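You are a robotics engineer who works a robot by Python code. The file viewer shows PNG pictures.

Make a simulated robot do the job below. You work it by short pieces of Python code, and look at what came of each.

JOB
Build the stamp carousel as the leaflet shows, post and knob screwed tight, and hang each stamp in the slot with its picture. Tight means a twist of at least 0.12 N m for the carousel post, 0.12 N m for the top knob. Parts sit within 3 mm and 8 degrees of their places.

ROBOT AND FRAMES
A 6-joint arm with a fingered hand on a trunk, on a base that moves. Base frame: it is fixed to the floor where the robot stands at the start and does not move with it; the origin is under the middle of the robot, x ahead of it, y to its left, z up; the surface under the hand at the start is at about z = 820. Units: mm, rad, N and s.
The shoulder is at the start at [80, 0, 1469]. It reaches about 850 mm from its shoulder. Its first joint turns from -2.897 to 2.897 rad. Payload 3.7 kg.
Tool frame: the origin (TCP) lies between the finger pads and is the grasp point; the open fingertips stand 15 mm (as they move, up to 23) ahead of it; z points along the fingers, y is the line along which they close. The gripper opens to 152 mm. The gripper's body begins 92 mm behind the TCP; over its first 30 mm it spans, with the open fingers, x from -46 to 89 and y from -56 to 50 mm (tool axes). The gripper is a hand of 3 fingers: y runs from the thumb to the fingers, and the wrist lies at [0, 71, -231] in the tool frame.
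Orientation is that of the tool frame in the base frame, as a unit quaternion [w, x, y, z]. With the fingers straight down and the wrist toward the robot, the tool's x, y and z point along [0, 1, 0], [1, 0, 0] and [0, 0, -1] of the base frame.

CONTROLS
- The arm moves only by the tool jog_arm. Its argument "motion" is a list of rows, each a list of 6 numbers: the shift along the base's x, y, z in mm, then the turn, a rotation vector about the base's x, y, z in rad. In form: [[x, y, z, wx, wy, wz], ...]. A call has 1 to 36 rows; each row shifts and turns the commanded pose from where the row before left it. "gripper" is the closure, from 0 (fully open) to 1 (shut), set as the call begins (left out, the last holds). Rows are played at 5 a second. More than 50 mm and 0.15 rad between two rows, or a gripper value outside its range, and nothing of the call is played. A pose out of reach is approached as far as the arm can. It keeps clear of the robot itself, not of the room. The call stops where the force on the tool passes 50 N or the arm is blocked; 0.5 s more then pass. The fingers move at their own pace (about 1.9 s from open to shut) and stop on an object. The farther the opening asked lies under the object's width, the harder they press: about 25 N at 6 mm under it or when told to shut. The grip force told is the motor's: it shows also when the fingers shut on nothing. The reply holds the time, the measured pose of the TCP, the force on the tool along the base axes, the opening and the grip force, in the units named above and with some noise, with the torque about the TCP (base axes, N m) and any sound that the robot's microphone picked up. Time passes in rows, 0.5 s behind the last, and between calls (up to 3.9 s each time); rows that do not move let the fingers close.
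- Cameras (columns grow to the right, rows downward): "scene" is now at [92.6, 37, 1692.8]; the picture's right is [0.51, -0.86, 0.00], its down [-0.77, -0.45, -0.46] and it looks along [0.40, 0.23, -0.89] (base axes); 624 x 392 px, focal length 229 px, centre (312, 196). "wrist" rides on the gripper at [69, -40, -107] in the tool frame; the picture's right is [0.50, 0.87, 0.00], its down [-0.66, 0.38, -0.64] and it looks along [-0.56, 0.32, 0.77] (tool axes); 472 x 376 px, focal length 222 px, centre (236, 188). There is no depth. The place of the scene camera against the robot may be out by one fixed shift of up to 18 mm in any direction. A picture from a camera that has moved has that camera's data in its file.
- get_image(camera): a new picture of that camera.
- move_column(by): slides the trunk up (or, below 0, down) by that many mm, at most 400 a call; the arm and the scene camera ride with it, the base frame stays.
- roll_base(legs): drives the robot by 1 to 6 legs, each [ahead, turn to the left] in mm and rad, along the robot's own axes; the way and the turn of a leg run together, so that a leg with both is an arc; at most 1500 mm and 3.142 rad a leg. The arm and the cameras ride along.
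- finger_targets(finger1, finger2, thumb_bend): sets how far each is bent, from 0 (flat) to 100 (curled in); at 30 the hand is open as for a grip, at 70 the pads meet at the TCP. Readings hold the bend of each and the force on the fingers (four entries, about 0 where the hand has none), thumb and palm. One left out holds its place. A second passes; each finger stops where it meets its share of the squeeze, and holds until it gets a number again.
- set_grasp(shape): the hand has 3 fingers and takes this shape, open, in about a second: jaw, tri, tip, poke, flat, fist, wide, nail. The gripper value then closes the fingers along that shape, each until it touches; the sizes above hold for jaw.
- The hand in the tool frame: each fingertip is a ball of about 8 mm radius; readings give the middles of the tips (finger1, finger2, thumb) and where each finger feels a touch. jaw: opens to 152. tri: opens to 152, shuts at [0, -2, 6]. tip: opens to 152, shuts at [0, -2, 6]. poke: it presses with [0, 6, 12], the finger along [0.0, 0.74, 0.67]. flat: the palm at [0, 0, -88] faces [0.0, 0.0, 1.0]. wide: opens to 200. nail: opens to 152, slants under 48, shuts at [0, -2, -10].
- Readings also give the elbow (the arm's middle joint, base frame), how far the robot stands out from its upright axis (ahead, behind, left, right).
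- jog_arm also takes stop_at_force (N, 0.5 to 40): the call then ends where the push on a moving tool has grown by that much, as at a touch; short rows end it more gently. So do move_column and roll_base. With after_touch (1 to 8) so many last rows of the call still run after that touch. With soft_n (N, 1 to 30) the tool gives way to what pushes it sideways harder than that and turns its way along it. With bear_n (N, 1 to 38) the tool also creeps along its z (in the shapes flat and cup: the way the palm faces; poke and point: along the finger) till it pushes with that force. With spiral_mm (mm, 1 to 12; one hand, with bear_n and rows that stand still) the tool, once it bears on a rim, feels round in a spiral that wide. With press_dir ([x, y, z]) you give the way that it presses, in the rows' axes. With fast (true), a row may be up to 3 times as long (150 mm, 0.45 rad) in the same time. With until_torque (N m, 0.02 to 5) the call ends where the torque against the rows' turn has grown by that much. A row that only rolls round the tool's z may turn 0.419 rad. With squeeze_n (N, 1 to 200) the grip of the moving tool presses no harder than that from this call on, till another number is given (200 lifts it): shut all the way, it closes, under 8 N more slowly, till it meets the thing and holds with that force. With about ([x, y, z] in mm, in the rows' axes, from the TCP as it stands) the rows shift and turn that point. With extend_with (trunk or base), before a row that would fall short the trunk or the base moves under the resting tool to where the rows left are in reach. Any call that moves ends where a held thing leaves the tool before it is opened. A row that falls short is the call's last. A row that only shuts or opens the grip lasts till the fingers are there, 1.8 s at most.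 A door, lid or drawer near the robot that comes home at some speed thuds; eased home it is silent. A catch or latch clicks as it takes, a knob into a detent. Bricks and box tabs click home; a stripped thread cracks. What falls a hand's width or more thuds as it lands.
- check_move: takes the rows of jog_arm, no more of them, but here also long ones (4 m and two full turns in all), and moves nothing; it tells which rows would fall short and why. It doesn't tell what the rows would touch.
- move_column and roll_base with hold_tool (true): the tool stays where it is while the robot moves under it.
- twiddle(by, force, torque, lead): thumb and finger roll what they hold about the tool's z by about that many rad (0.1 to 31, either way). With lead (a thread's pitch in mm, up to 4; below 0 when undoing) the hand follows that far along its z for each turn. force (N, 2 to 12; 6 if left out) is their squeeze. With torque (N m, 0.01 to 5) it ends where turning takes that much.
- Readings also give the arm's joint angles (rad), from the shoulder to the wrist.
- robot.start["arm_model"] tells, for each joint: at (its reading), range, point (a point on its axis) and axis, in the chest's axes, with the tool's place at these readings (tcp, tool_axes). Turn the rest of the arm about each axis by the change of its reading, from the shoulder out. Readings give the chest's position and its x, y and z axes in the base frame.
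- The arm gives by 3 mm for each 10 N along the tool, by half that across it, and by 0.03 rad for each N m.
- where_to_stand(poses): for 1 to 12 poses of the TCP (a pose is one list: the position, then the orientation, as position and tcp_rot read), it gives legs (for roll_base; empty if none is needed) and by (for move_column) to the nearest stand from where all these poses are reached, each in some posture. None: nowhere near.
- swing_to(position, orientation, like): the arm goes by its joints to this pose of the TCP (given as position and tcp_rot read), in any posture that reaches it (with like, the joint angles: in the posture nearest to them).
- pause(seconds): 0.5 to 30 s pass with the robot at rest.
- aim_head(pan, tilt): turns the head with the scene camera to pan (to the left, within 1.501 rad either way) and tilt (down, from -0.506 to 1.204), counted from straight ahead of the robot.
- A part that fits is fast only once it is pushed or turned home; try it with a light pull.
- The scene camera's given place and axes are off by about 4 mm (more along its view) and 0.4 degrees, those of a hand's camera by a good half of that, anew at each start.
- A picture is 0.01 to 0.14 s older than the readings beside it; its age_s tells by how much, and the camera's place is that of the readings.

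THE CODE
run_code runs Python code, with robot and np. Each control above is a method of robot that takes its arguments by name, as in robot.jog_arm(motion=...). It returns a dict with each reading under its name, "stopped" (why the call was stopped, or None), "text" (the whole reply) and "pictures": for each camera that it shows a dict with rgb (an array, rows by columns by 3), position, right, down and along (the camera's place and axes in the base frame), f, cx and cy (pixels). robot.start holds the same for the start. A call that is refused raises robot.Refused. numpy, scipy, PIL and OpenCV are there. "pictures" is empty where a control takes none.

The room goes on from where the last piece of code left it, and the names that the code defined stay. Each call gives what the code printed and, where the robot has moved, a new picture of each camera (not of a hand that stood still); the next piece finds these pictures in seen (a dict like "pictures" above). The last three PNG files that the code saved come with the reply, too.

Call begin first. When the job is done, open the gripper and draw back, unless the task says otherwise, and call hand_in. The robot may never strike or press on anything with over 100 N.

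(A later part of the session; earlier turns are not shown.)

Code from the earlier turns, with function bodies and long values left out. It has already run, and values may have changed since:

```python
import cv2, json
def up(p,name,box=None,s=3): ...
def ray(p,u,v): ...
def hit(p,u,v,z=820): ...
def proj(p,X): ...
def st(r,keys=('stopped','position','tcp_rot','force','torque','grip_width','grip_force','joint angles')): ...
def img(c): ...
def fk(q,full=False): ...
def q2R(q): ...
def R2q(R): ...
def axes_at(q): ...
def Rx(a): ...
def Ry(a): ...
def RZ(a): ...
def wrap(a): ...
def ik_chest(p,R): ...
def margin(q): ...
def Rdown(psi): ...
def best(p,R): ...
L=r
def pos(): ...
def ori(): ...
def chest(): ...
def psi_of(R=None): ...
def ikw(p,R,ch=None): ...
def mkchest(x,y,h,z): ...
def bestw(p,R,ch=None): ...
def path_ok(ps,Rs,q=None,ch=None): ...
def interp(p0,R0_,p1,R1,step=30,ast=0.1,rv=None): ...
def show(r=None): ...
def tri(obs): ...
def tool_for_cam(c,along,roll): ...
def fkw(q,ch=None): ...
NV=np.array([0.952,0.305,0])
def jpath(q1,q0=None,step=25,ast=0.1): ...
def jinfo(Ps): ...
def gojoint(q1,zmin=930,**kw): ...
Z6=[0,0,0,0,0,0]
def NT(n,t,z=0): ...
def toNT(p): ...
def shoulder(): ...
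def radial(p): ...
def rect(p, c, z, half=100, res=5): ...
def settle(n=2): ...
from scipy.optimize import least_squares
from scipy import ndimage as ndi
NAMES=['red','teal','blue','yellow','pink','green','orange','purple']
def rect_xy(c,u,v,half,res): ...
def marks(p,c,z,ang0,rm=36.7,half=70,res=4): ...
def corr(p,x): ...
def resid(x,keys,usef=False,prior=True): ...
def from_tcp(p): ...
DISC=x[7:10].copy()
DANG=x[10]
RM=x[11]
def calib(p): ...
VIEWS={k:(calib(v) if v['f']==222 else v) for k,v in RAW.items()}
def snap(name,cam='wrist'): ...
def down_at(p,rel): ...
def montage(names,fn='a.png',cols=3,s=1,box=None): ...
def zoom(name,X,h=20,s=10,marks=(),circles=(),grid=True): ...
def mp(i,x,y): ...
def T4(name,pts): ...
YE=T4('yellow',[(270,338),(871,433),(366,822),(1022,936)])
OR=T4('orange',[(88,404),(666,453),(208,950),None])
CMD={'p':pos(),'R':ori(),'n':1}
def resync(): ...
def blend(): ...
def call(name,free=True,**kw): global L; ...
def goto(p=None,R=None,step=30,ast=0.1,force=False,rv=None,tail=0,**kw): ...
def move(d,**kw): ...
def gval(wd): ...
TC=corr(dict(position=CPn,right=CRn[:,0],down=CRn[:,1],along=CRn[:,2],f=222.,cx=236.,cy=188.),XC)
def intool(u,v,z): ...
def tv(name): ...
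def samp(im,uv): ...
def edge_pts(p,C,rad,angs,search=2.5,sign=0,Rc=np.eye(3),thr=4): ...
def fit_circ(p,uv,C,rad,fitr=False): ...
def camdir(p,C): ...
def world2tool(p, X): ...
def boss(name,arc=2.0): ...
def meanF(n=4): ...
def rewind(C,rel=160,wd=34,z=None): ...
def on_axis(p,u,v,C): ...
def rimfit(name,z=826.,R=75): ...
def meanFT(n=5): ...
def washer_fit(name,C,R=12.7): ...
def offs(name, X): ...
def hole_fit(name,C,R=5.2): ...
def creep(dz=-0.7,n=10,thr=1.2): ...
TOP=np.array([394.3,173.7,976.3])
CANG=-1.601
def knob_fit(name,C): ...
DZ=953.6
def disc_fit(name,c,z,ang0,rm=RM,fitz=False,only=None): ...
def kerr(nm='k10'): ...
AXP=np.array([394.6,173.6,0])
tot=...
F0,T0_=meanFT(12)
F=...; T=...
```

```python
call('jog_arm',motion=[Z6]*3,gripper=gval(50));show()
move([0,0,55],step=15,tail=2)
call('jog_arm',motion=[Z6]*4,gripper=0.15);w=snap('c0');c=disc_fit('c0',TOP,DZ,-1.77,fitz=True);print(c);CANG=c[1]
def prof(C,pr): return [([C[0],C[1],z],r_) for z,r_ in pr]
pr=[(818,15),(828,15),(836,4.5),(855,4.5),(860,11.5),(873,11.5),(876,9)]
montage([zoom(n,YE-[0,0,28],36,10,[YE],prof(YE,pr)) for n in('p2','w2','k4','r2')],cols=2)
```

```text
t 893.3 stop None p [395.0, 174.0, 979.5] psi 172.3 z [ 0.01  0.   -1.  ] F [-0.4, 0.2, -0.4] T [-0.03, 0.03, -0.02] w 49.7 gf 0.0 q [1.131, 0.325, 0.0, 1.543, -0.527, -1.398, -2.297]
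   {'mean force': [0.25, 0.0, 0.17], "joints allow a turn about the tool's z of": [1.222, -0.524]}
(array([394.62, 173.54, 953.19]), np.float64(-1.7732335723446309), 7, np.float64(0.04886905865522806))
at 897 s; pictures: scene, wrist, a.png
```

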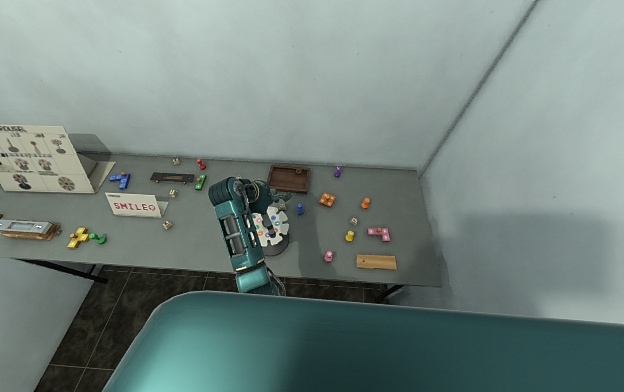

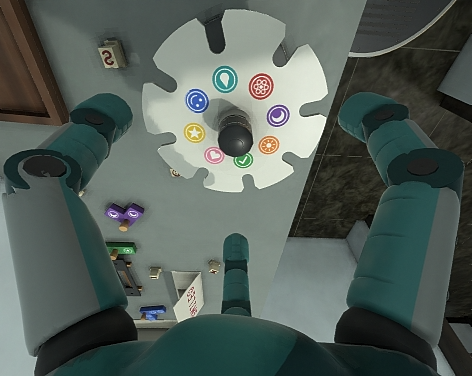

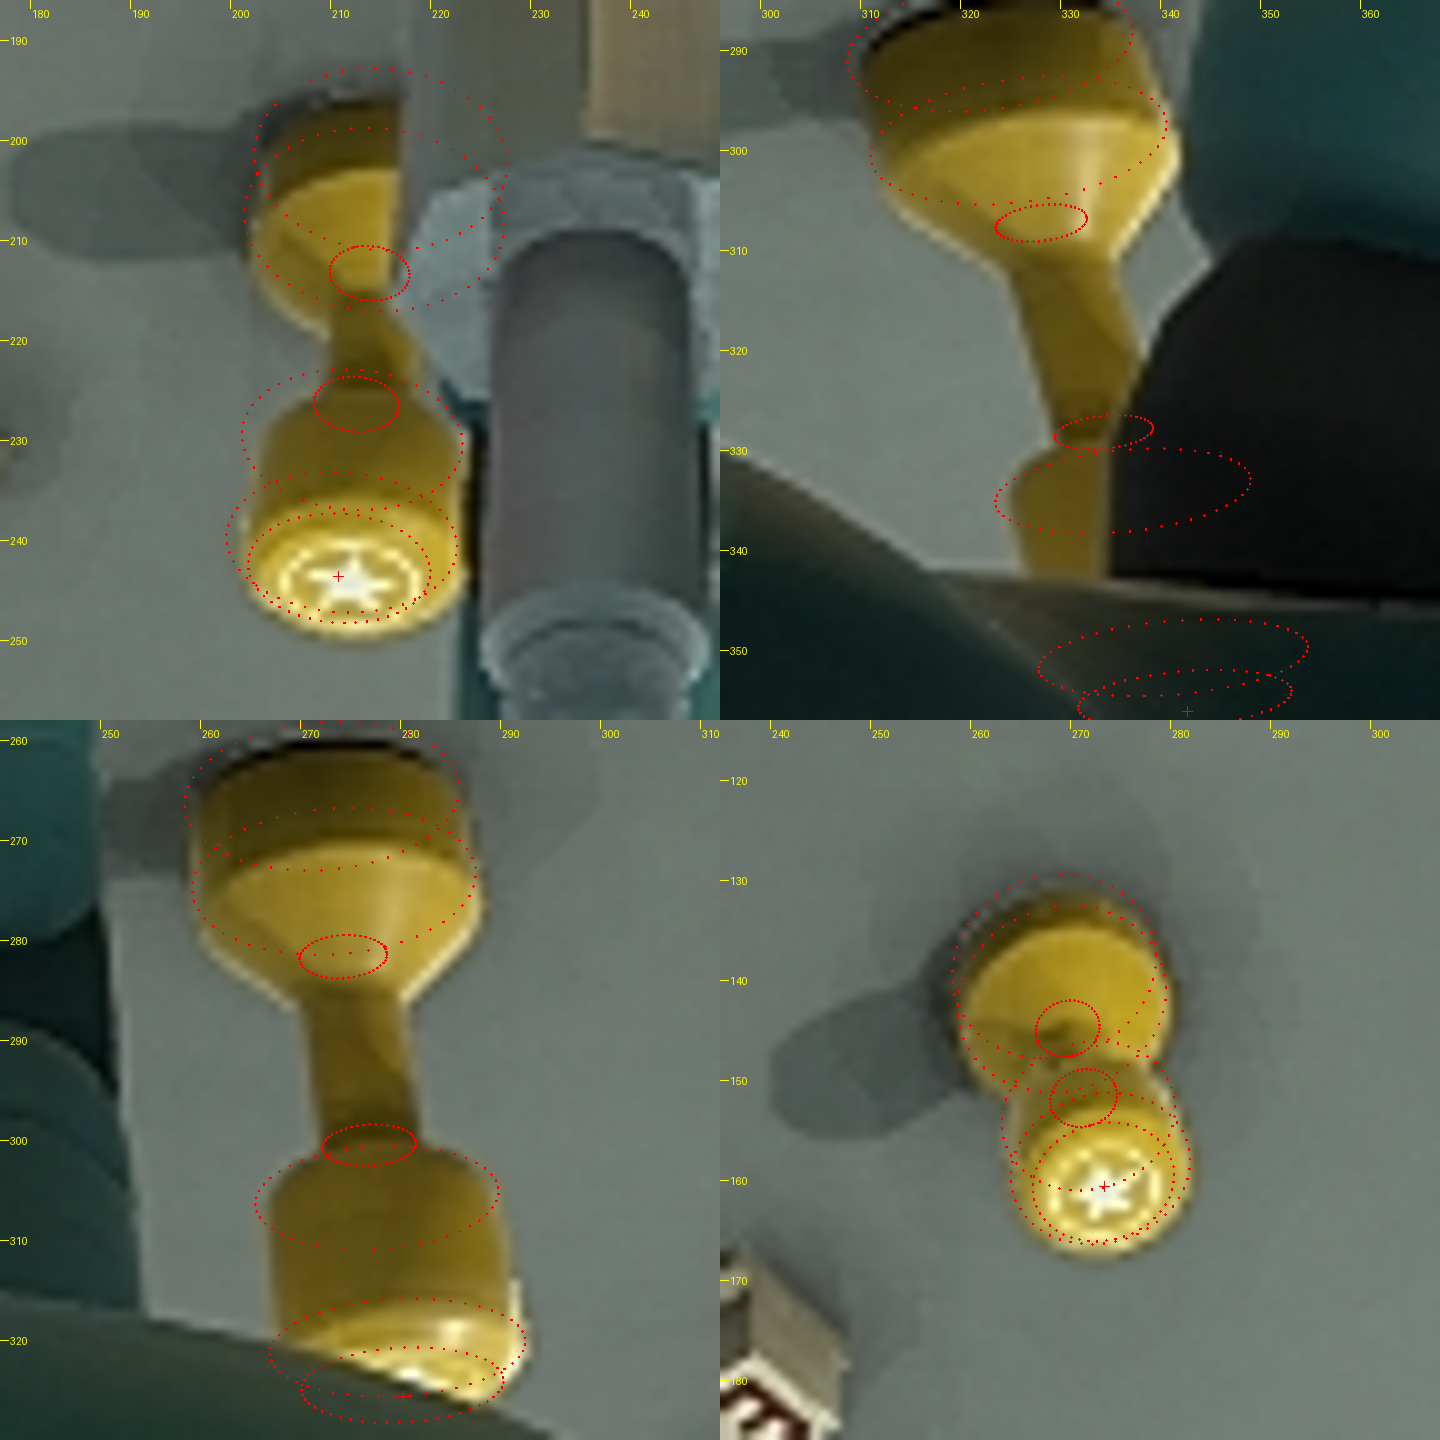

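```python
def hitplane(p,u,v,n,d):
    o,r=ray(p,u,v);n=np.array(n,float);return o+r*(d-o@n)/(r@n)
print('thumb distal joint',hitplane(TC,196,161,[1,0,0],9),' middle joint',hitplane(TC,124,172,[1,0,0],10), 'outer',hitplane(TC,96,175,[1,0,0],10))
# slot profile from a clean view, in the disc frame
def disc_unwrap(name,c,ang,k,res=10):
    p=VIEWS[name];a=ang+k*np.pi/4;er=np.array([np.cos(a),np.sin(a),0]);et=np.array([-np.sin(a),np.cos(a),0])
    rr,tt=np.meshgrid((np.arange(35*res)+.5)/res+48,(np.arange(30*res)+.5)/res-15)
    uv=proj(p,c+rr[...,None]*er+tt[...,None]*et)-0.5
    im=cv2.remap(p['rgb'],uv[...,0].astype(np.float32),uv[...,1].astype(np.float32),cv2.INTER_CUBIC).copy()
    for r_ in(50,55,60,65,70,75,80): im[::6,int((r_-48)*res)]=[255,0,0]
    for t_ in(-10,-5,0,5,10): im[int((t_+15)*res),::6]=[255,0,0]
    return im
c=disc_fit('h2',DISC,DISC[2],DANG);print(c)
montage([disc_unwrap('h2',c[0],c[1],k) for k in(0,1,7)],cols=3,s=1.4)
ims=[]
for nm,X in dict(teal=NT(592,108,877.5),blue=NT(561,-58,877.5),purple=NT(780,-219,877.5),red=NT(784,456,877.5)).items():
    for v in {'teal':('m0','b1','k8'),'blue':('m7','k11','q1'),'purple':('r0','r3','m6'),'red':('d2','d4','q1')}[nm]:
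        ims.append(zoom(v,X,18,9,[X]))
montage(ims,'b.png',cols=3)
```

```text
thumb distal joint [  9.   -27.75 -12.74]  middle joint [ 10.   -52.71 -40.62] outer [ 10.   -59.48 -47.02]
(array([331.18, 459.78, 821.19]), np.float64(-1.0281615078312805), 3, np.float64(0.47436365054715424))
at 897 s; pictures: a.png, b.png
```

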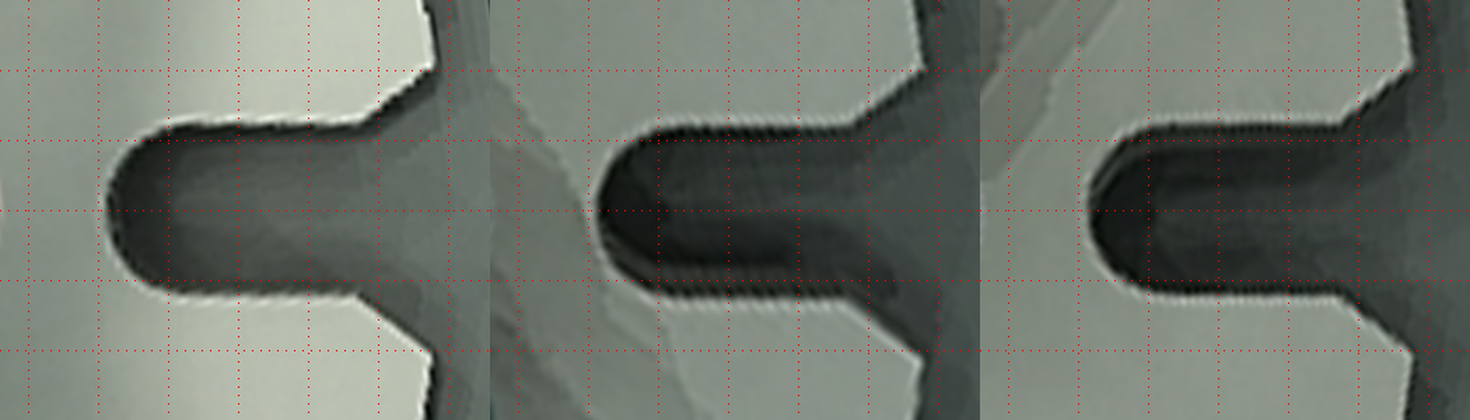

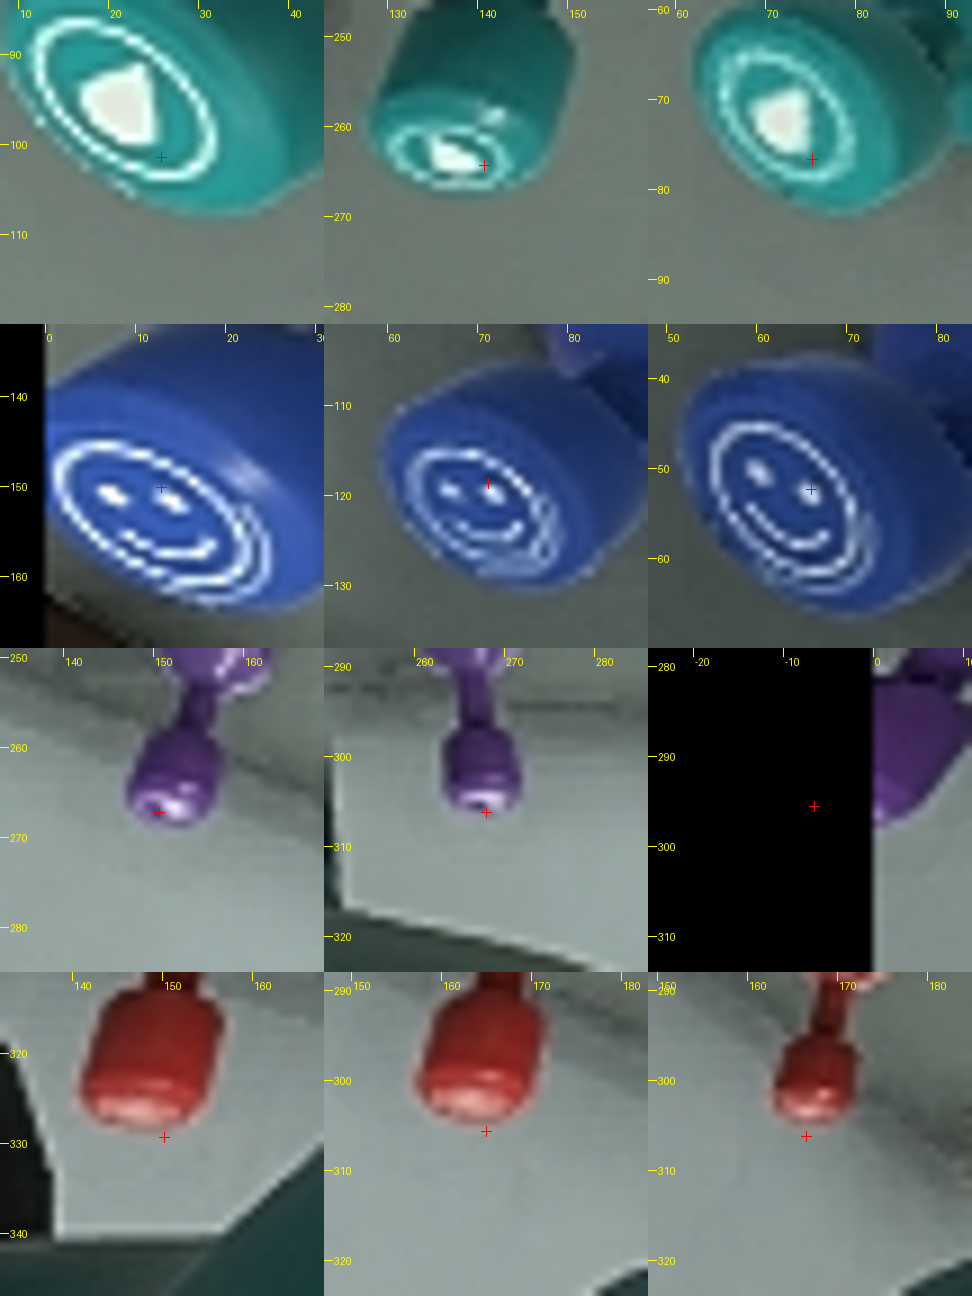

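```python
c=disc_fit('h2',DISC,DISC[2],DANG,fitz=True);print(c)
def ring_fit(p,C,search=6,R=7.3,fitr=True):
    if isinstance(p,str): p=VIEWS[p]
    wh=p['rgb'].min(2).astype(float)[...,None]
    t=np.linspace(0,2*np.pi,40,endpoint=False);U=np.stack([np.cos(t),np.sin(t),0*t],1)
    g=np.arange(-search,search+.01,0.4);G=np.stack(np.meshgrid(g,g),-1).reshape(-1,2)
    Cs=np.array(C,float)+np.c_[G,np.zeros(len(G))]
    f=lambda rr:samp(wh,proj(p,Cs[:,None,:]+rr*U[None]))[...,0]
    sc=f(R)-np.maximum(f(R+1.6),f(R-1.5));sc=np.percentile(sc,30,axis=1)+0.5*sc.mean(1)
    C1=Cs[np.argmax(sc)]
    s=np.arange(-1.3,1.31,0.1);Pn=C1+(R+s)[None,:,None]*U[:,None,:];v=ndi.gaussian_filter1d(samp(wh,proj(p,Pn))[...,0],2,axis=1,mode='nearest')
    i=v.argmax(1);ok=(i>0)&(i<len(s)-1);X=Pn[np.arange(40),i][ok][:,:2]
    if ok.sum()<10: return C1,R,9,0,sc.max()
    f=least_squares(lambda x:np.hypot(*(X-x[:2]).T)-x[2],[C1[0],C1[1],R],loss='soft_l1',f_scale=0.2)
    return np.r_[f.x[:2],C[2]],round(f.x[2],2),round(np.median(np.abs(f.fun)),2),int(ok.sum()),round(sc.max(),1)
for v in('m0','k8','k10','b1','m2'): print(v,ring_fit(v,NT(594,110,877.5)))
for v in('m7','k11','q1','t1','c0'): print(v,ring_fit(v,NT(562,-57,877.5)))
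obs=[]
for v in('m0','k8','k10','b1'):
    X=ring_fit(v,NT(594,110,877.5))[0];obs.append((VIEWS[v],*proj(VIEWS[v],X)))
print(tri(obs))
```

```text
(array([331.47, 458.91, 822.83]), np.float64(-1.02766833578456), 3, np.float64(0.061744492563342135))
m0 (array([527.27, 291.89, 877.5 ]), np.float64(7.58), np.float64(0.28), 23, np.float64(0.7))
k8 (array([526.95, 291.98, 877.5 ]), np.float64(7.03), np.float64(0.61), 25, np.float64(-0.5))
k10 (array([526.93, 292.29, 877.5 ]), np.float64(7.18), np.float64(0.26), 21, np.float64(-0.1))
b1 (array([536.7 , 289.15, 877.5 ]), np.float64(7.04), np.float64(0.43), 25, np.float64(0.8))
m2 (array([529.14, 288.69, 877.5 ]), 7.3, 9, 0, np.float64(-2.1970471772311466))
m7 (array([555.19, 118.46, 877.5 ]), np.float64(7.21), np.float64(0.27), 33, np.float64(2.7))
k11 (array([555.12, 117.84, 877.5 ]), np.float64(6.68), np.float64(0.15), 35, np.float64(9.5))
q1 (array([546.34, 111.84, 877.5 ]), np.float64(7.09), np.float64(0.38), 21, np.float64(-2.6))
t1 (array([548.01, 122.3 , 877.5 ]), np.float64(7.85), np.float64(0.31), 18, np.float64(-1.3))
c0 (array([554.01, 123.08, 877.5 ]), np.float64(7.26), np.float64(0.35), 21, np.float64(-0.5))
(array([524.53, 282.61, 886.91]), [(np.float64(-1.3), np.float64(-1.0)), (np.float64(0.9), np.float64(-2.3)), (np.float64(-0.1), np.float64(-2.2)), (np.float64(3.4), np.float64(3.1))])
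at 897 s; pictures: none, as the robot has not moved
```

```python
montage([rect(VIEWS[v],X,877.5,15,12) for v,X in(('m0',NT(594,110)),('k8',NT(594,110)),('m7',NT(562,-57)),('k11',NT(562,-57)))],cols=4)
for R_ in(6.0,6.4):
    for v in('m0','k8','k10','b1','m2'): print(v,ring_fit(v,NT(594,110,877.5),R=R_))
    for v in('m7','k11','q1','t1','c0'): print(v,ring_fit(v,NT(562,-57,877.5),R=R_))
```

```text
m0 (array([534.33, 280.1 , 877.5 ]), np.float64(6.51), np.float64(0.1), 40, np.float64(57.3))
k8 (array([534.64, 280.94, 877.5 ]), np.float64(6.46), np.float64(0.11), 35, np.float64(19.9))
k10 (array([535.16, 281.3 , 877.5 ]), np.float64(6.54), np.float64(0.11), 40, np.float64(44.2))
b1 (array([533.64, 280.32, 877.5 ]), np.float64(6.51), np.float64(0.21), 36, np.float64(6.7))
m2 (array([528.86, 286.73, 877.5 ]), np.float64(6.34), np.float64(0.16), 18, np.float64(-2.2))
m7 (array([555.05, 117.52, 877.5 ]), np.float64(6.62), np.float64(0.09), 40, np.float64(23.7))
k11 (array([555.02, 117.59, 877.5 ]), np.float64(6.52), np.float64(0.14), 36, np.float64(11.2))
q1 (array([554.96, 116.66, 877.5 ]), np.float64(6.52), np.float64(0.08), 40, np.float64(17.8))
t1 (array([548.42, 113.18, 877.5 ]), np.float64(6.46), np.float64(0.31), 18, np.float64(-1.1))
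c0 (array([557.65, 120.01, 877.5 ]), np.float64(5.84), np.float64(0.22), 18, np.float64(-0.3))
m0 (array([534.34, 280.11, 877.5 ]), np.float64(6.52), np.float64(0.09), 40, np.float64(128.0))
k8 (array([534.67, 280.93, 877.5 ]), np.float64(6.44), np.float64(0.11), 40, np.float64(60.2))
k10 (array([535.17, 281.28, 877.5 ]), np.float64(6.54), np.float64(0.1), 40, np.float64(125.6))
b1 (array([533.66, 280.37, 877.5 ]), np.float64(6.51), np.float64(0.22), 38, np.float64(30.1))
m2 (array([532.75, 290.79, 877.5 ]), np.float64(6.46), np.float64(0.22), 17, np.float64(-1.6))
m7 (array([555.06, 117.53, 877.5 ]), np.float64(6.63), np.float64(0.09), 39, np.float64(109.1))
k11 (array([555.07, 117.72, 877.5 ]), np.float64(6.6), np.float64(0.16), 40, np.float64(43.5))
q1 (array([554.96, 116.66, 877.5 ]), np.float64(6.52), np.float64(0.08), 40, np.float64(81.9))
t1 (array([558.28, 111.5 , 877.5 ]), np.float64(6.22), np.float64(0.44), 16, np.float64(-1.0))
c0 (array([548.86, 112.09, 877.5 ]), np.float64(6.21), np.float64(0.43), 25, np.float64(-0.2))
at 897 s; pictures: a.png
```

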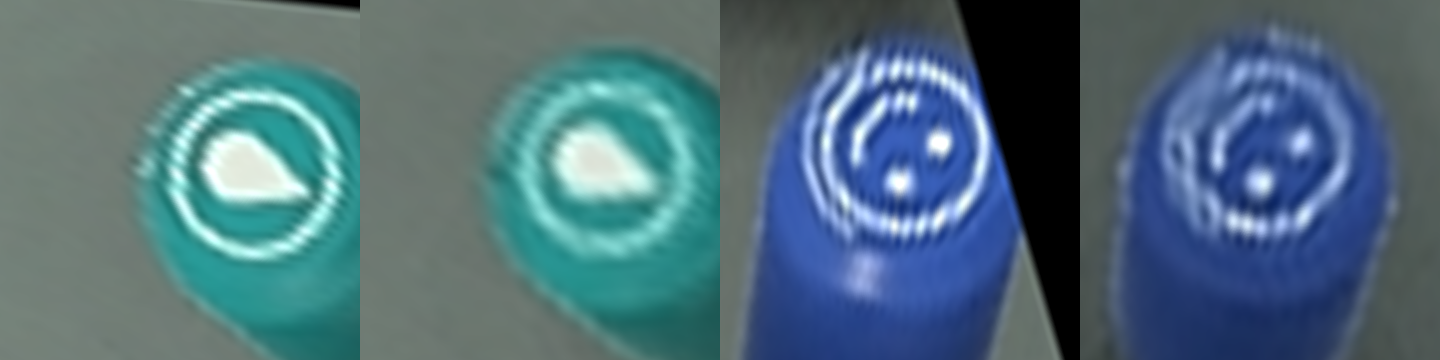

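```python
CAR=np.array([394.6,173.6,953.3])
def body_spheres(q,ch=None,wd=36):
    p,R,pts=fkw(q,ch);S_=[]
    for a,b,r_ in((pts[1],pts[3],60),(pts[3],pts[5],50),(pts[5],p+R@[0,0,-125],50)):
        S_+=[(a+(b-a)*s,r_) for s in np.linspace(0,1,6)]
    S_+=[(p+R@np.array([0,0,-110.]),52),(p+R@np.array([78,-45,-118.]),25)]
    return S_
def d_car(X):
    dr=max(0,np.hypot(*(X[:2]-CAR[:2]))-80);dz=max(0,X[2]-985);return np.hypot(dr,dz)
def arm_clear(q,ch=None): return min(d_car(X)-r_ for X,r_ in body_spheres(q,ch))
def wall_ext(q,ch=None): return max(X@NV+r_ for X,r_ in body_spheres(q,ch))
STAMP=dict(teal=np.array([534.5,280.6,877.5]),blue=np.array([555,117.3,877.5]),yellow=np.r_[YE[:2],877.5],pink=np.r_[404,-67,877.5],orange=np.r_[OR[:2],877.5])
call('jog_arm',motion=[Z6],gripper=gval(44))
call('roll_base',legs=[[200,0]]);show();print(toNT(shoulder()))
def scan(X,z,rels=range(90,175,10),zs=(1479,1440,1400,1360,1320,1280)):
    c,C=chest()
    for h in zs:
        row=[]
        for rel in rels:
            q,m=bestw(np.r_[X[:2],z],down_at(X,rel),(np.r_[c[:2],h],C))
            row.append('%3d:%4.2f/%3.0f'%(rel,m,arm_clear(q,(np.r_[c[:2],h],C))) if m>0 else '%3d:   -    '%rel)
        print(h,' '.join(row))
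scan(STAMP['teal'],876);scan(STAMP['teal'],1030)
```

```text
t 901.0 stop None p [335.6, 363.3, 1030.8] psi 171.3 z [-0.    0.01 -1.  ] F [-0.7, -0.4, -1.1] T [0.01, 0.03, -0.02] w 44.5 gf 0.0 q [1.131, 0.37, 0.0, 1.679, -0.524, -1.567, -2.375]
[   1.2   102.96 1479.36]
1479  90:   -     100:   -     110:   -     120:   -     130:   -     140:   -     150:   -     160:   -     170:   -    
1440  90:   -     100:   -     110:   -     120:   -     130:   -     140:   -     150:   -     160:   -     170:   -    
1400  90:   -     100:   -     110:   -     120:   -     130:   -     140:   -     150:   -     160:0.41/ 43 170:0.17/ 42
1360  90:   -     100:   -     110:   -     120:   -     130:0.29/ 34 140:0.55/ 45 150:0.60/ 45 160:0.36/ 43 170:0.11/ 42
1320  90:   -     100:   -     110:   -     120:0.49/ 19 130:0.67/ 34 140:0.73/ 45 150:0.52/ 45 160:0.30/ 43 170:0.08/ 42
1280  90:   -     100:   -     110:0.53/  5 120:0.60/ 19 130:0.65/ 34 140:0.65/ 45 150:0.46/ 45 160:0.26/ 43 170:0.06/ 42
1479  90:   -     100:   -     110:   -     120:0.44/130 130:0.64/130 140:0.74/130 150:0.53/130 160:0.31/130 170:0.09/130
1440  90:   -     100:   -     110:0.49/130 120:0.62/130 130:0.67/130 140:0.66/130 150:0.47/130 160:0.27/130 170:0.06/130
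1400  90:   -     100:0.44/130 110:0.46/130 120:0.51/130 130:0.56/130 140:0.60/130 150:0.42/130 160:0.23/130 170:0.05/130
1360  90:0.32/130 100:0.32/130 110:0.36/130 120:0.41/130 130:0.46/130 140:0.51/130 150:0.38/130 160:0.21/130 170:0.03/130
1320  90:0.21/130 100:0.23/130 110:0.28/130 120:0.33/130 130:0.38/130 140:0.43/124 150:0.34/117 160:0.18/112 170:0.02/109
1280  90:0.14/130 100:0.17/130 110:0.21/130 120:0.26/122 130:0.31/111 140:0.35/102 150:0.31/ 95 160:0.16/ 90 170:0.01/ 86
at 901 s; pictures: scene, wrist
```

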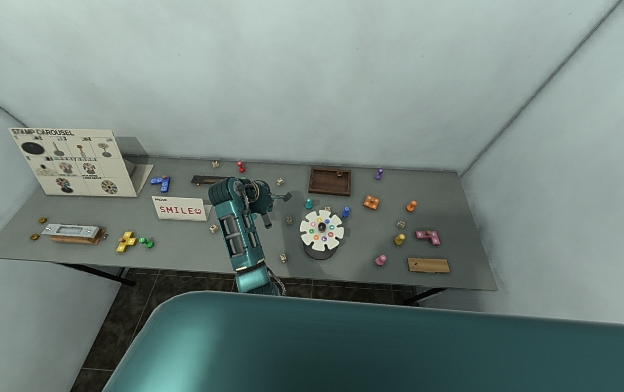

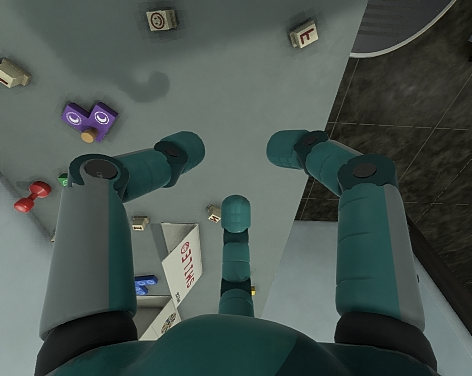

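```python
def column_to(z,**kw):
    by=z-L['chest position'][2];by=min(by,L['trunk travel left (down, up)'][1]-0.5)
    if abs(by)>3: call('move_column',by=float(by),**kw)
GC=np.array([0.0,1.2,0])
def centre_on(col,nm,search=6):
    snap(nm);c=ring_fit(nm,STAMP[col],search=search,R=6.5);d=offs(nm,c[0]);print(col,c,'shift',d)
    if c[4]<20 or c[2]>0.3: raise Exception('ring not found')
    STAMP[col]=c[0];return d
X=STAMP['teal'];goto(np.r_[X[:2],1060],down_at(X,148))
column_to(1350);show()
settle();d=centre_on('teal','s0')
goto(np.r_[(CMD['p']+d)[:2],897],step=12,tail=3,gripper=gval(38));d=centre_on('teal','s1',3);show()
montage([zoom('s0',X,40,9,[STAMP['teal']]),zoom('s1',X,40,9,[STAMP['teal']])],cols=2)
```

```text
t 905.3 stop None p [534.5, 283.9, 933.5] psi 165.9 z [ 0.01 -0.01 -1.  ] F [0.3, 0.1, -0.6] T [0.03, 0.02, -0.02] w 44.4 gf 0.1 q [1.494, 0.815, 0.0, 0.976, -0.419, -1.22, -2.487]
teal (array([534.41, 279.15, 877.5 ]), np.float64(6.49), np.float64(0.11), 40, np.float64(101.5)) shift [ 1.28 -2.08  0.  ]
teal (array([534.09, 280.85, 877.5 ]), np.float64(6.5), np.float64(0.07), 40, np.float64(106.3)) shift [ 0.12 -0.32  0.  ]
t 907.3 stop None p [535.0, 280.8, 897.7] psi 165.9 z [ 0.01 -0.01 -1.  ] F [0.5, -0.6, -0.1] T [-0.04, -0.03, -0.01] w 37.7 gf 0.1 q [1.497, 0.812, 0.0, 0.843, -0.442, -1.096, -2.429]
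   {'mean force': [-0.26, -0.16, -0.52], "joints allow a turn about the tool's z of": [0.524, -0.349]}
at 907 s; pictures: scene, wrist, a.png
```

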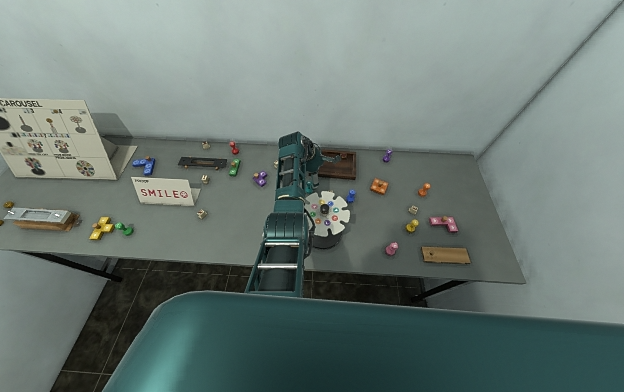

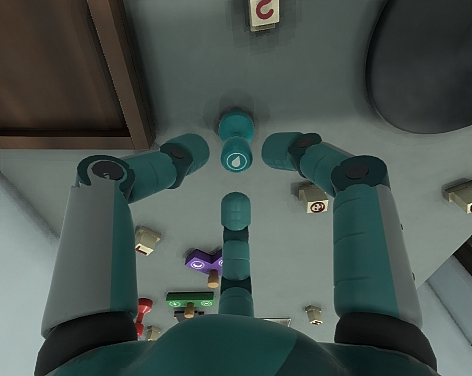

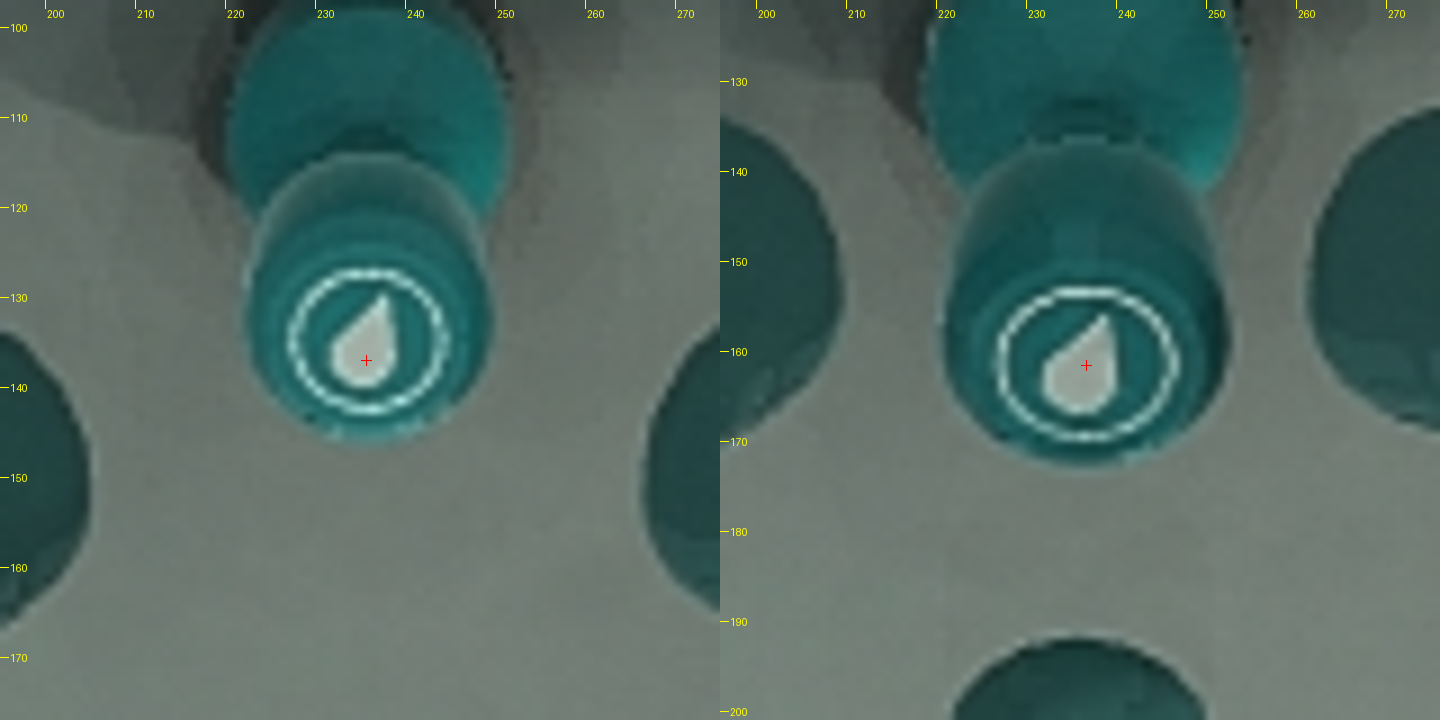

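```python
goto(np.r_[(CMD['p']+d)[:2],877],step=7,tail=3,gripper=gval(34),stop_at_force=4);d=centre_on('teal','s2',3);show()
if np.linalg.norm(d)>0.7: move(d*0.8,tail=2);d=centre_on('teal','s2',3)
r=call('jog_arm',motion=[Z6]*7,gripper=1.0,squeeze_n=10);show();snap('s3')
move([0,0,12],step=4,tail=4);show();snap('s4')
montage([zoom(n,[236,160],45,5) for n in('s2','s3','s4')],cols=3)
```

```text
teal (array([534.97, 280.06, 877.5 ]), np.float64(6.45), np.float64(0.06), 40, np.float64(113.7)) shift [ 0.52 -1.27  0.  ]
t 908.9 stop None p [535.4, 281.3, 876.1] psi 165.9 z [ 0.01 -0.01 -1.  ] F [-0.1, 0.1, 0.4] T [-0.04, 0.0, -0.02] w 33.8 gf 0.1 q [1.497, 0.822, 0.0, 0.744, -0.464, -1.016, -2.384]
   {'mean force': [0.53, 0.25, 0.14], "joints allow a turn about the tool's z of": [0.349, -0.349]}
teal (array([534.99, 280.12, 877.5 ]), np.float64(6.46), np.float64(0.1), 40, np.float64(114.6)) shift [-0.43  0.92  0.  ]
t 912.0 stop None p [536.4, 279.5, 876.2] psi 165.9 z [ 0.01 -0.01 -1.  ] F [-0.6, -0.1, 0.5] T [-0.02, -0.03, 0.01] w 20.3 gf 9.3 q [1.501, 0.824, 0.0, 0.74, -0.463, -1.012, -2.388]
   {'mean force': [0.02, 0.05, 0.09], 'touch': [[10.0, 4.9, 5.0], [-10.2, 6.6, 4.5], [0.1, -10.4, 4.6]], "joints allow a turn about the tool's z of": [0.349, -0.349]}
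t 913.5 stop None p [534.8, 280.6, 887.3] psi 165.9 z [ 0.01 -0.01 -1.  ] F [-0.1, 0.1, 0.1] T [0.0, -0.04, -0.01] w 20.3 gf 9.8 q [1.499, 0.815, 0.0, 0.805, -0.449, -1.063, -2.414]
   {'mean force': [0.15, -0.18, -0.11], 'touch': [[9.4, 6.6, 4.7], [-9.7, 7.2, 4.8], [-0.6, -9.8, 5.2]], "joints allow a turn about the tool's z of": [0.349, -0.349]}
at 914 s; pictures: scene, wrist, a.png
```

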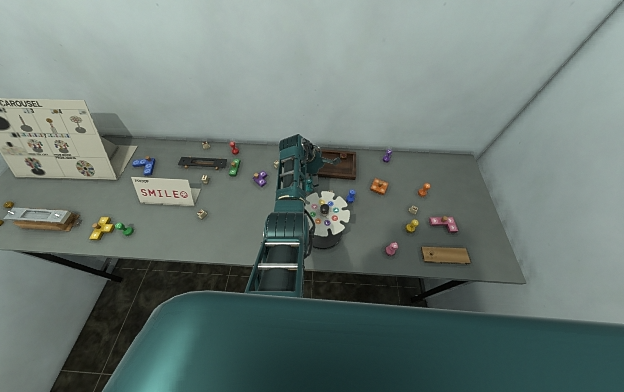

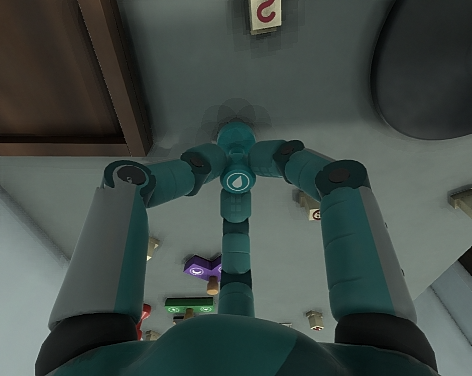

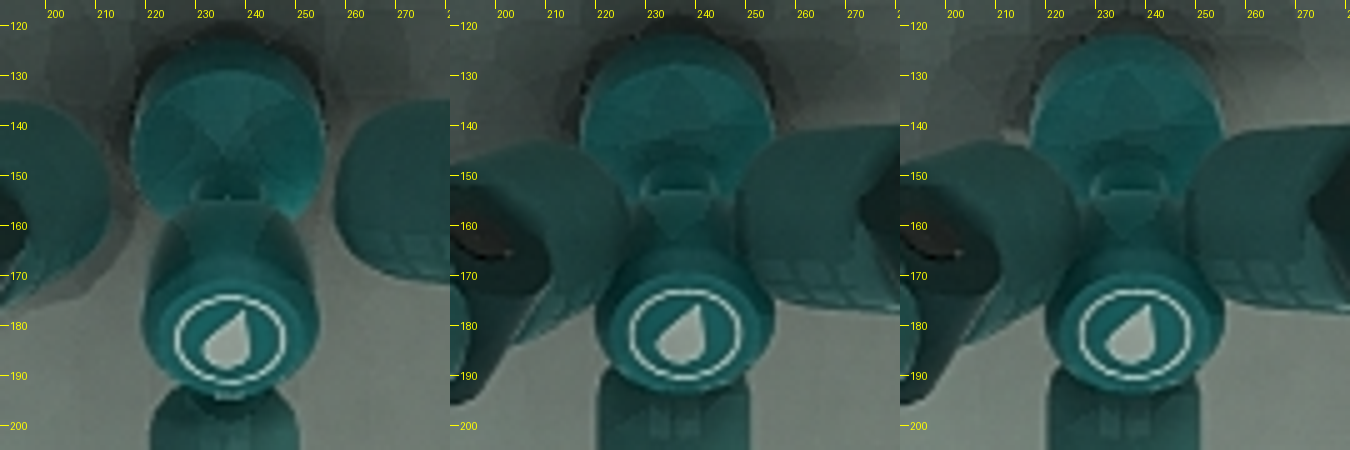

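```python
def inhand(nm,z):
    c=ring_fit(tv(nm),np.array([0,1.2,z]),search=4,R=6.5);return c
SZ=876.2-877.5
print(inhand('s3',SZ),inhand('s4',SZ))
HUNG=[];RS=61.0
def slot_dir(col,ang=None):
    a=(CANG if ang is None else ang)+NAMES.index(col)*np.pi/4;return np.array([np.cos(a),np.sin(a),0])
FS=np.array([(24,6,10),(28,-4,10),(32.5,-13,10),(43,-27,10),(55,-41,11)],float)
def finger_clear(col,psi):
    C=CAR+slot_dir(col)*RS;zt=972;m=99
    obs=[(CAR,14,982),(CAR,9,988)]+[(CAR+slot_dir(h)*RS,11,974) for h in HUNG]
    for a in(psi+np.pi,psi+np.pi/3,psi-np.pi/3):
        for r_,z,rad in FS:
            X=np.r_[C[:2]+r_*np.array([np.cos(a),np.sin(a)]),zt-z]
            for O,R_,top in obs:
                m=min(m,np.hypot(max(0,np.hypot(*(X[:2]-O[:2]))-R_),max(0,X[2]-top))-rad)
    return m
def plan_psi(col,ch=None,verbose=True):
    e=slot_dir(col);C=CAR+e*RS;out=[]
    sh=shoulder() if ch is None else ch[0]+ch[1]@[80,0,0]
    rad=np.arctan2(*(C-sh)[1::-1])
    for rel in range(70,176,5):
        psi=rad+np.radians(rel);R=Rdown(psi)
        ms=[bestw(np.r_[(CAR+e*r_)[:2],z],R,ch) for r_,z in((RS,970),(105,980),(105,1060),(RS,1030))]
        m=min(x[1] for x in ms)
        if m>0.05 and len({np.sign(x[0][6]) for x in ms})==1: out.append((min(finger_clear(col,psi),6)+min(m,0.3)*5,rel,psi,m,finger_clear(col,psi)))
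    if verbose: print(' '.join('%d:%.2f/%.0f'%(o[1],o[3],o[4]) for o in out))
    return max(out) if out else None
move([0,0,50],step=15)
column_to(1479);show()
pl=plan_psi('teal');print(pl)
```

```text
(array([ 0.05,  2.05, -1.3 ]), np.float64(6.58), np.float64(0.08), 40, np.float64(117.7)) (array([ 0.05,  2.05, -1.3 ]), np.float64(6.58), np.float64(0.08), 40, np.float64(122.8))
t 916.8 stop None p [535.1, 279.4, 1064.4] psi 165.9 z [ 0.   -0.01 -1.  ] F [0.1, -0.1, 0.4] T [0.03, -0.01, 0.02] w 20.3 gf 10.4 q [1.501, 0.815, 0.0, 0.986, -0.414, -1.23, -2.499]
   {'touch': [[10.0, 6.1, 5.3], [-9.9, 6.8, 5.9], [0.1, -9.7, 4.1]]}
90:0.08/12 95:0.12/15 100:0.16/17 105:0.21/20 110:0.25/23 115:0.29/26 120:0.34/29 125:0.37/27 130:0.41/24 135:0.44/21 140:0.46/18 145:0.38/16 150:0.30/13 155:0.22/11 160:0.13/9
(7.5, 145, np.float64(2.5767349244839406), np.float64(0.38246695429054434), np.float64(15.672373906720608))
at 917 s; pictures: scene, wrist
```

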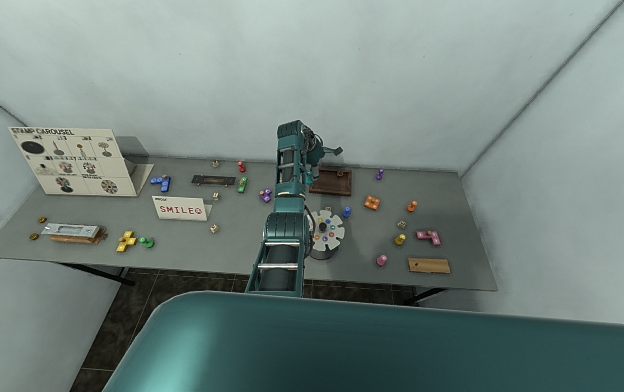

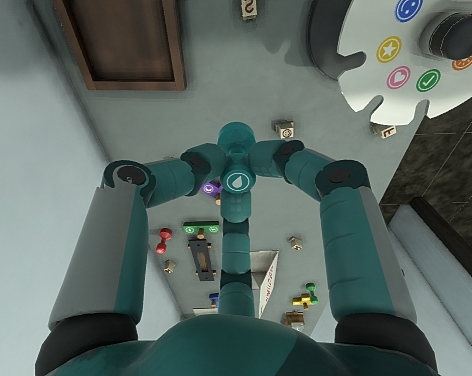

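```python
def slot_end(name,c,ang,k):
    p=VIEWS[name];a=ang+k*np.pi/4;C=c+61*np.array([np.cos(a),np.sin(a),0])
    uv=edge_pts(p,C,6,a+np.pi+np.linspace(-1.5,1.5,25),search=2,sign=1);x=fit_circ(p,uv,C,6,True)
    return np.hypot(*(x[0]-c)[:2]).round(2),round(x[1],2)
for nm,cc,an in(('h2',DISC,DANG),('k1',CAR,-1.601),('c0',CAR,CANG),('k10',CAR,-1.6)):
    c=disc_fit(nm,cc,cc[2],an,fitz=True);print(nm,c[0],[slot_end(nm,c[0],c[1],k) for k in((0,1,7) if nm!='k10' else (0,1,2))])
MCOL=np.array([[190,45,45],[25,150,150],[45,70,175],[205,170,45],[220,120,165],[40,145,65],[215,115,45],[100,50,160]],float)
def chroma(x): x=np.array(x,float);return (x-x.mean(-1,keepdims=True))/(x.mean(-1,keepdims=True)+15)
def disc_angle(name):
    p=VIEWS[name];A=np.radians(np.arange(0,360,1.));t=np.linspace(0,2*np.pi,12,endpoint=False)
    ring=np.stack([np.cos(t),np.sin(t),0*t],1)*8.9
    C=CAR+RM*np.stack([np.cos(A),np.sin(A),0*A],1);uv=proj(p,C[:,None]+ring[None])
    ch=chroma(samp(p['rgb'],uv));ok=(uv[...,0]>0)&(uv[...,0]<2*p['cx'])&(uv[...,1]>0)&(uv[...,1]<2*p['cy'])
    sc=np.zeros(360)
    for k in range(8):
        m=chroma(MCOL[k]);m/=np.linalg.norm(m);nn=np.linalg.norm(ch,axis=-1)
        s=((ch@m)/(nn+1e-6)>0.9)*np.minimum(nn/0.3,1)*ok
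        sc+=np.roll(s.mean(1),-45*k)*(0.3 if k==1 else 1)
    sc=ndi.gaussian_filter1d(sc,1.5,mode='wrap');i=int(np.argmax(sc));return wrap(A[i]),round(sc[i],2)
for nm in('k1','c0','k10'): print(nm,disc_angle(nm))
R=Rdown(pl[2]);e=slot_dir('teal');SP=np.array([0.05,2.05,0])
goto(np.r_[(CAR+e*108-R@SP)[:2],1064],R,tail=2);show();snap('i0');print(disc_angle('i0'),CANG)
try: print(disc_fit('i0',CAR,CAR[2],CANG))
except Exception as ex: print(ex)
```

```text
h2 [331.47 458.91 822.83] [(np.float64(61.12), np.float64(6.03)), (np.float64(61.07), np.float64(6.03)), (np.float64(61.1), np.float64(6.0))]
k1 [394.42 173.46 952.91] [(np.float64(60.88), np.float64(5.68)), (np.float64(60.94), np.float64(5.9)), (np.float64(61.19), np.float64(6.02))]
c0 [394.61 173.55 953.19] [(np.float64(61.23), np.float64(6.08)), (np.float64(61.24), np.float64(5.96)), (np.float64(60.87), np.float64(5.92))]
k10 [394.05 174.07 952.27] [(np.float64(61.61), np.float64(6.15)), (np.float64(61.33), np.float64(5.74)), (np.float64(61.99), np.float64(6.24))]
k1 (np.float64(-1.6057029118347828), np.float64(5.95))
c0 (np.float64(-1.7802358370342164), np.float64(5.66))
k10 (np.float64(-1.5882496193148397), np.float64(3.25))
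t 919.3 stop None p [454.8, 81.7, 1064.9] psi 147.6 z [-0.    0.01 -1.  ] F [0.0, -0.6, 0.3] T [0.0, -0.03, -0.04] w 19.0 gf 10.3 q [1.834, 0.475, 0.0, 1.642, -0.372, -1.522, -2.634]
   {'mean force': [0.13, -0.31, -0.4], 'touch': [[10.0, 5.6, 4.9], [-9.9, 7.2, 6.7], [0.4, -10.1, 6.2]], "joints allow a turn about the tool's z of": [1.047, -0.349]}
(np.float64(-1.7627825445142724), np.float64(1.81)) -1.7732335723446309
need at least one array to concatenate
at 919 s; pictures: scene, wrist
```

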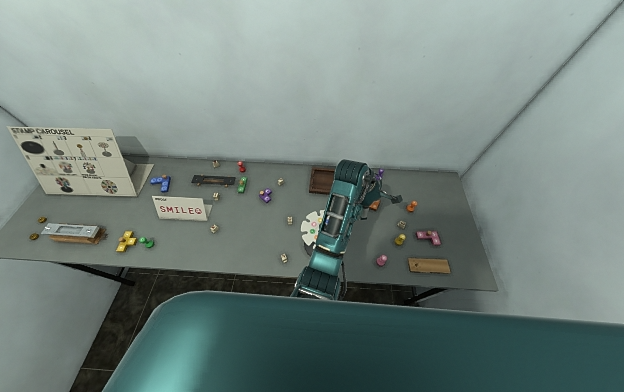

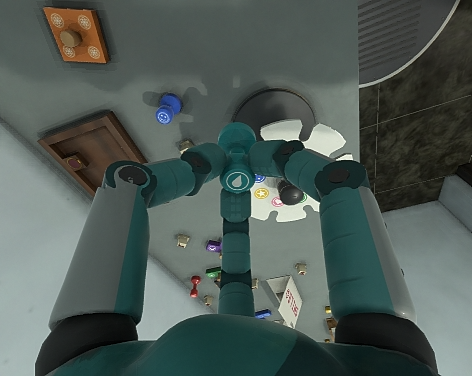

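```python
goto(np.r_[CMD['p'][:2],979],step=15,tail=3,stop_at_force=4);show();w=snap('i1')
print(disc_angle('i1'))
try: print(disc_fit('i1',CAR,CAR[2],CANG))
except Exception as ex: print(ex)
def overlay(nm,col,ang=None,c=None,h=70,s=7):
    c=CAR if c is None else c;e=slot_dir(col,ang);et=np.array([-e[1],e[0],0])
    pts=[c+e*r_+et*sg*t_ for r_,t_ in((61,6),(67,6),(73,6),(78.5,10.2)) for sg in(1,-1)]
    return zoom(nm,[236,175],h,s,pts,[(c+e*61.1,6),(c,79.2)]+[(c+slot_dir(n,ang)*RM,9.9) for n in NAMES])
montage([overlay('i1','teal',h=100,s=6)],cols=1)
```

```text
t 923.9 stop None p [456.0, 82.9, 980.8] psi 147.6 z [-0.    0.01 -1.  ] F [-0.3, 0.0, -0.5] T [0.02, -0.01, 0.03] w 19.0 gf 10.2 q [1.833, 0.407, 0.0, 1.421, -0.393, -1.253, -2.522]
   {'mean force': [-0.12, 0.05, -0.21], 'touch': [[9.0, 6.6, 4.5], [-9.1, 7.3, 6.0], [1.2, -9.5, 5.4]], "joints allow a turn about the tool's z of": [1.92, -0.349]}
(np.float64(-1.7453292519943293), np.float64(2.41))
(array([394.1 , 174.69, 953.3 ]), np.float64(-1.7634342827395981), 2, np.float64(0.00468050120950636))
at 924 s; pictures: scene, wrist, a.png
```

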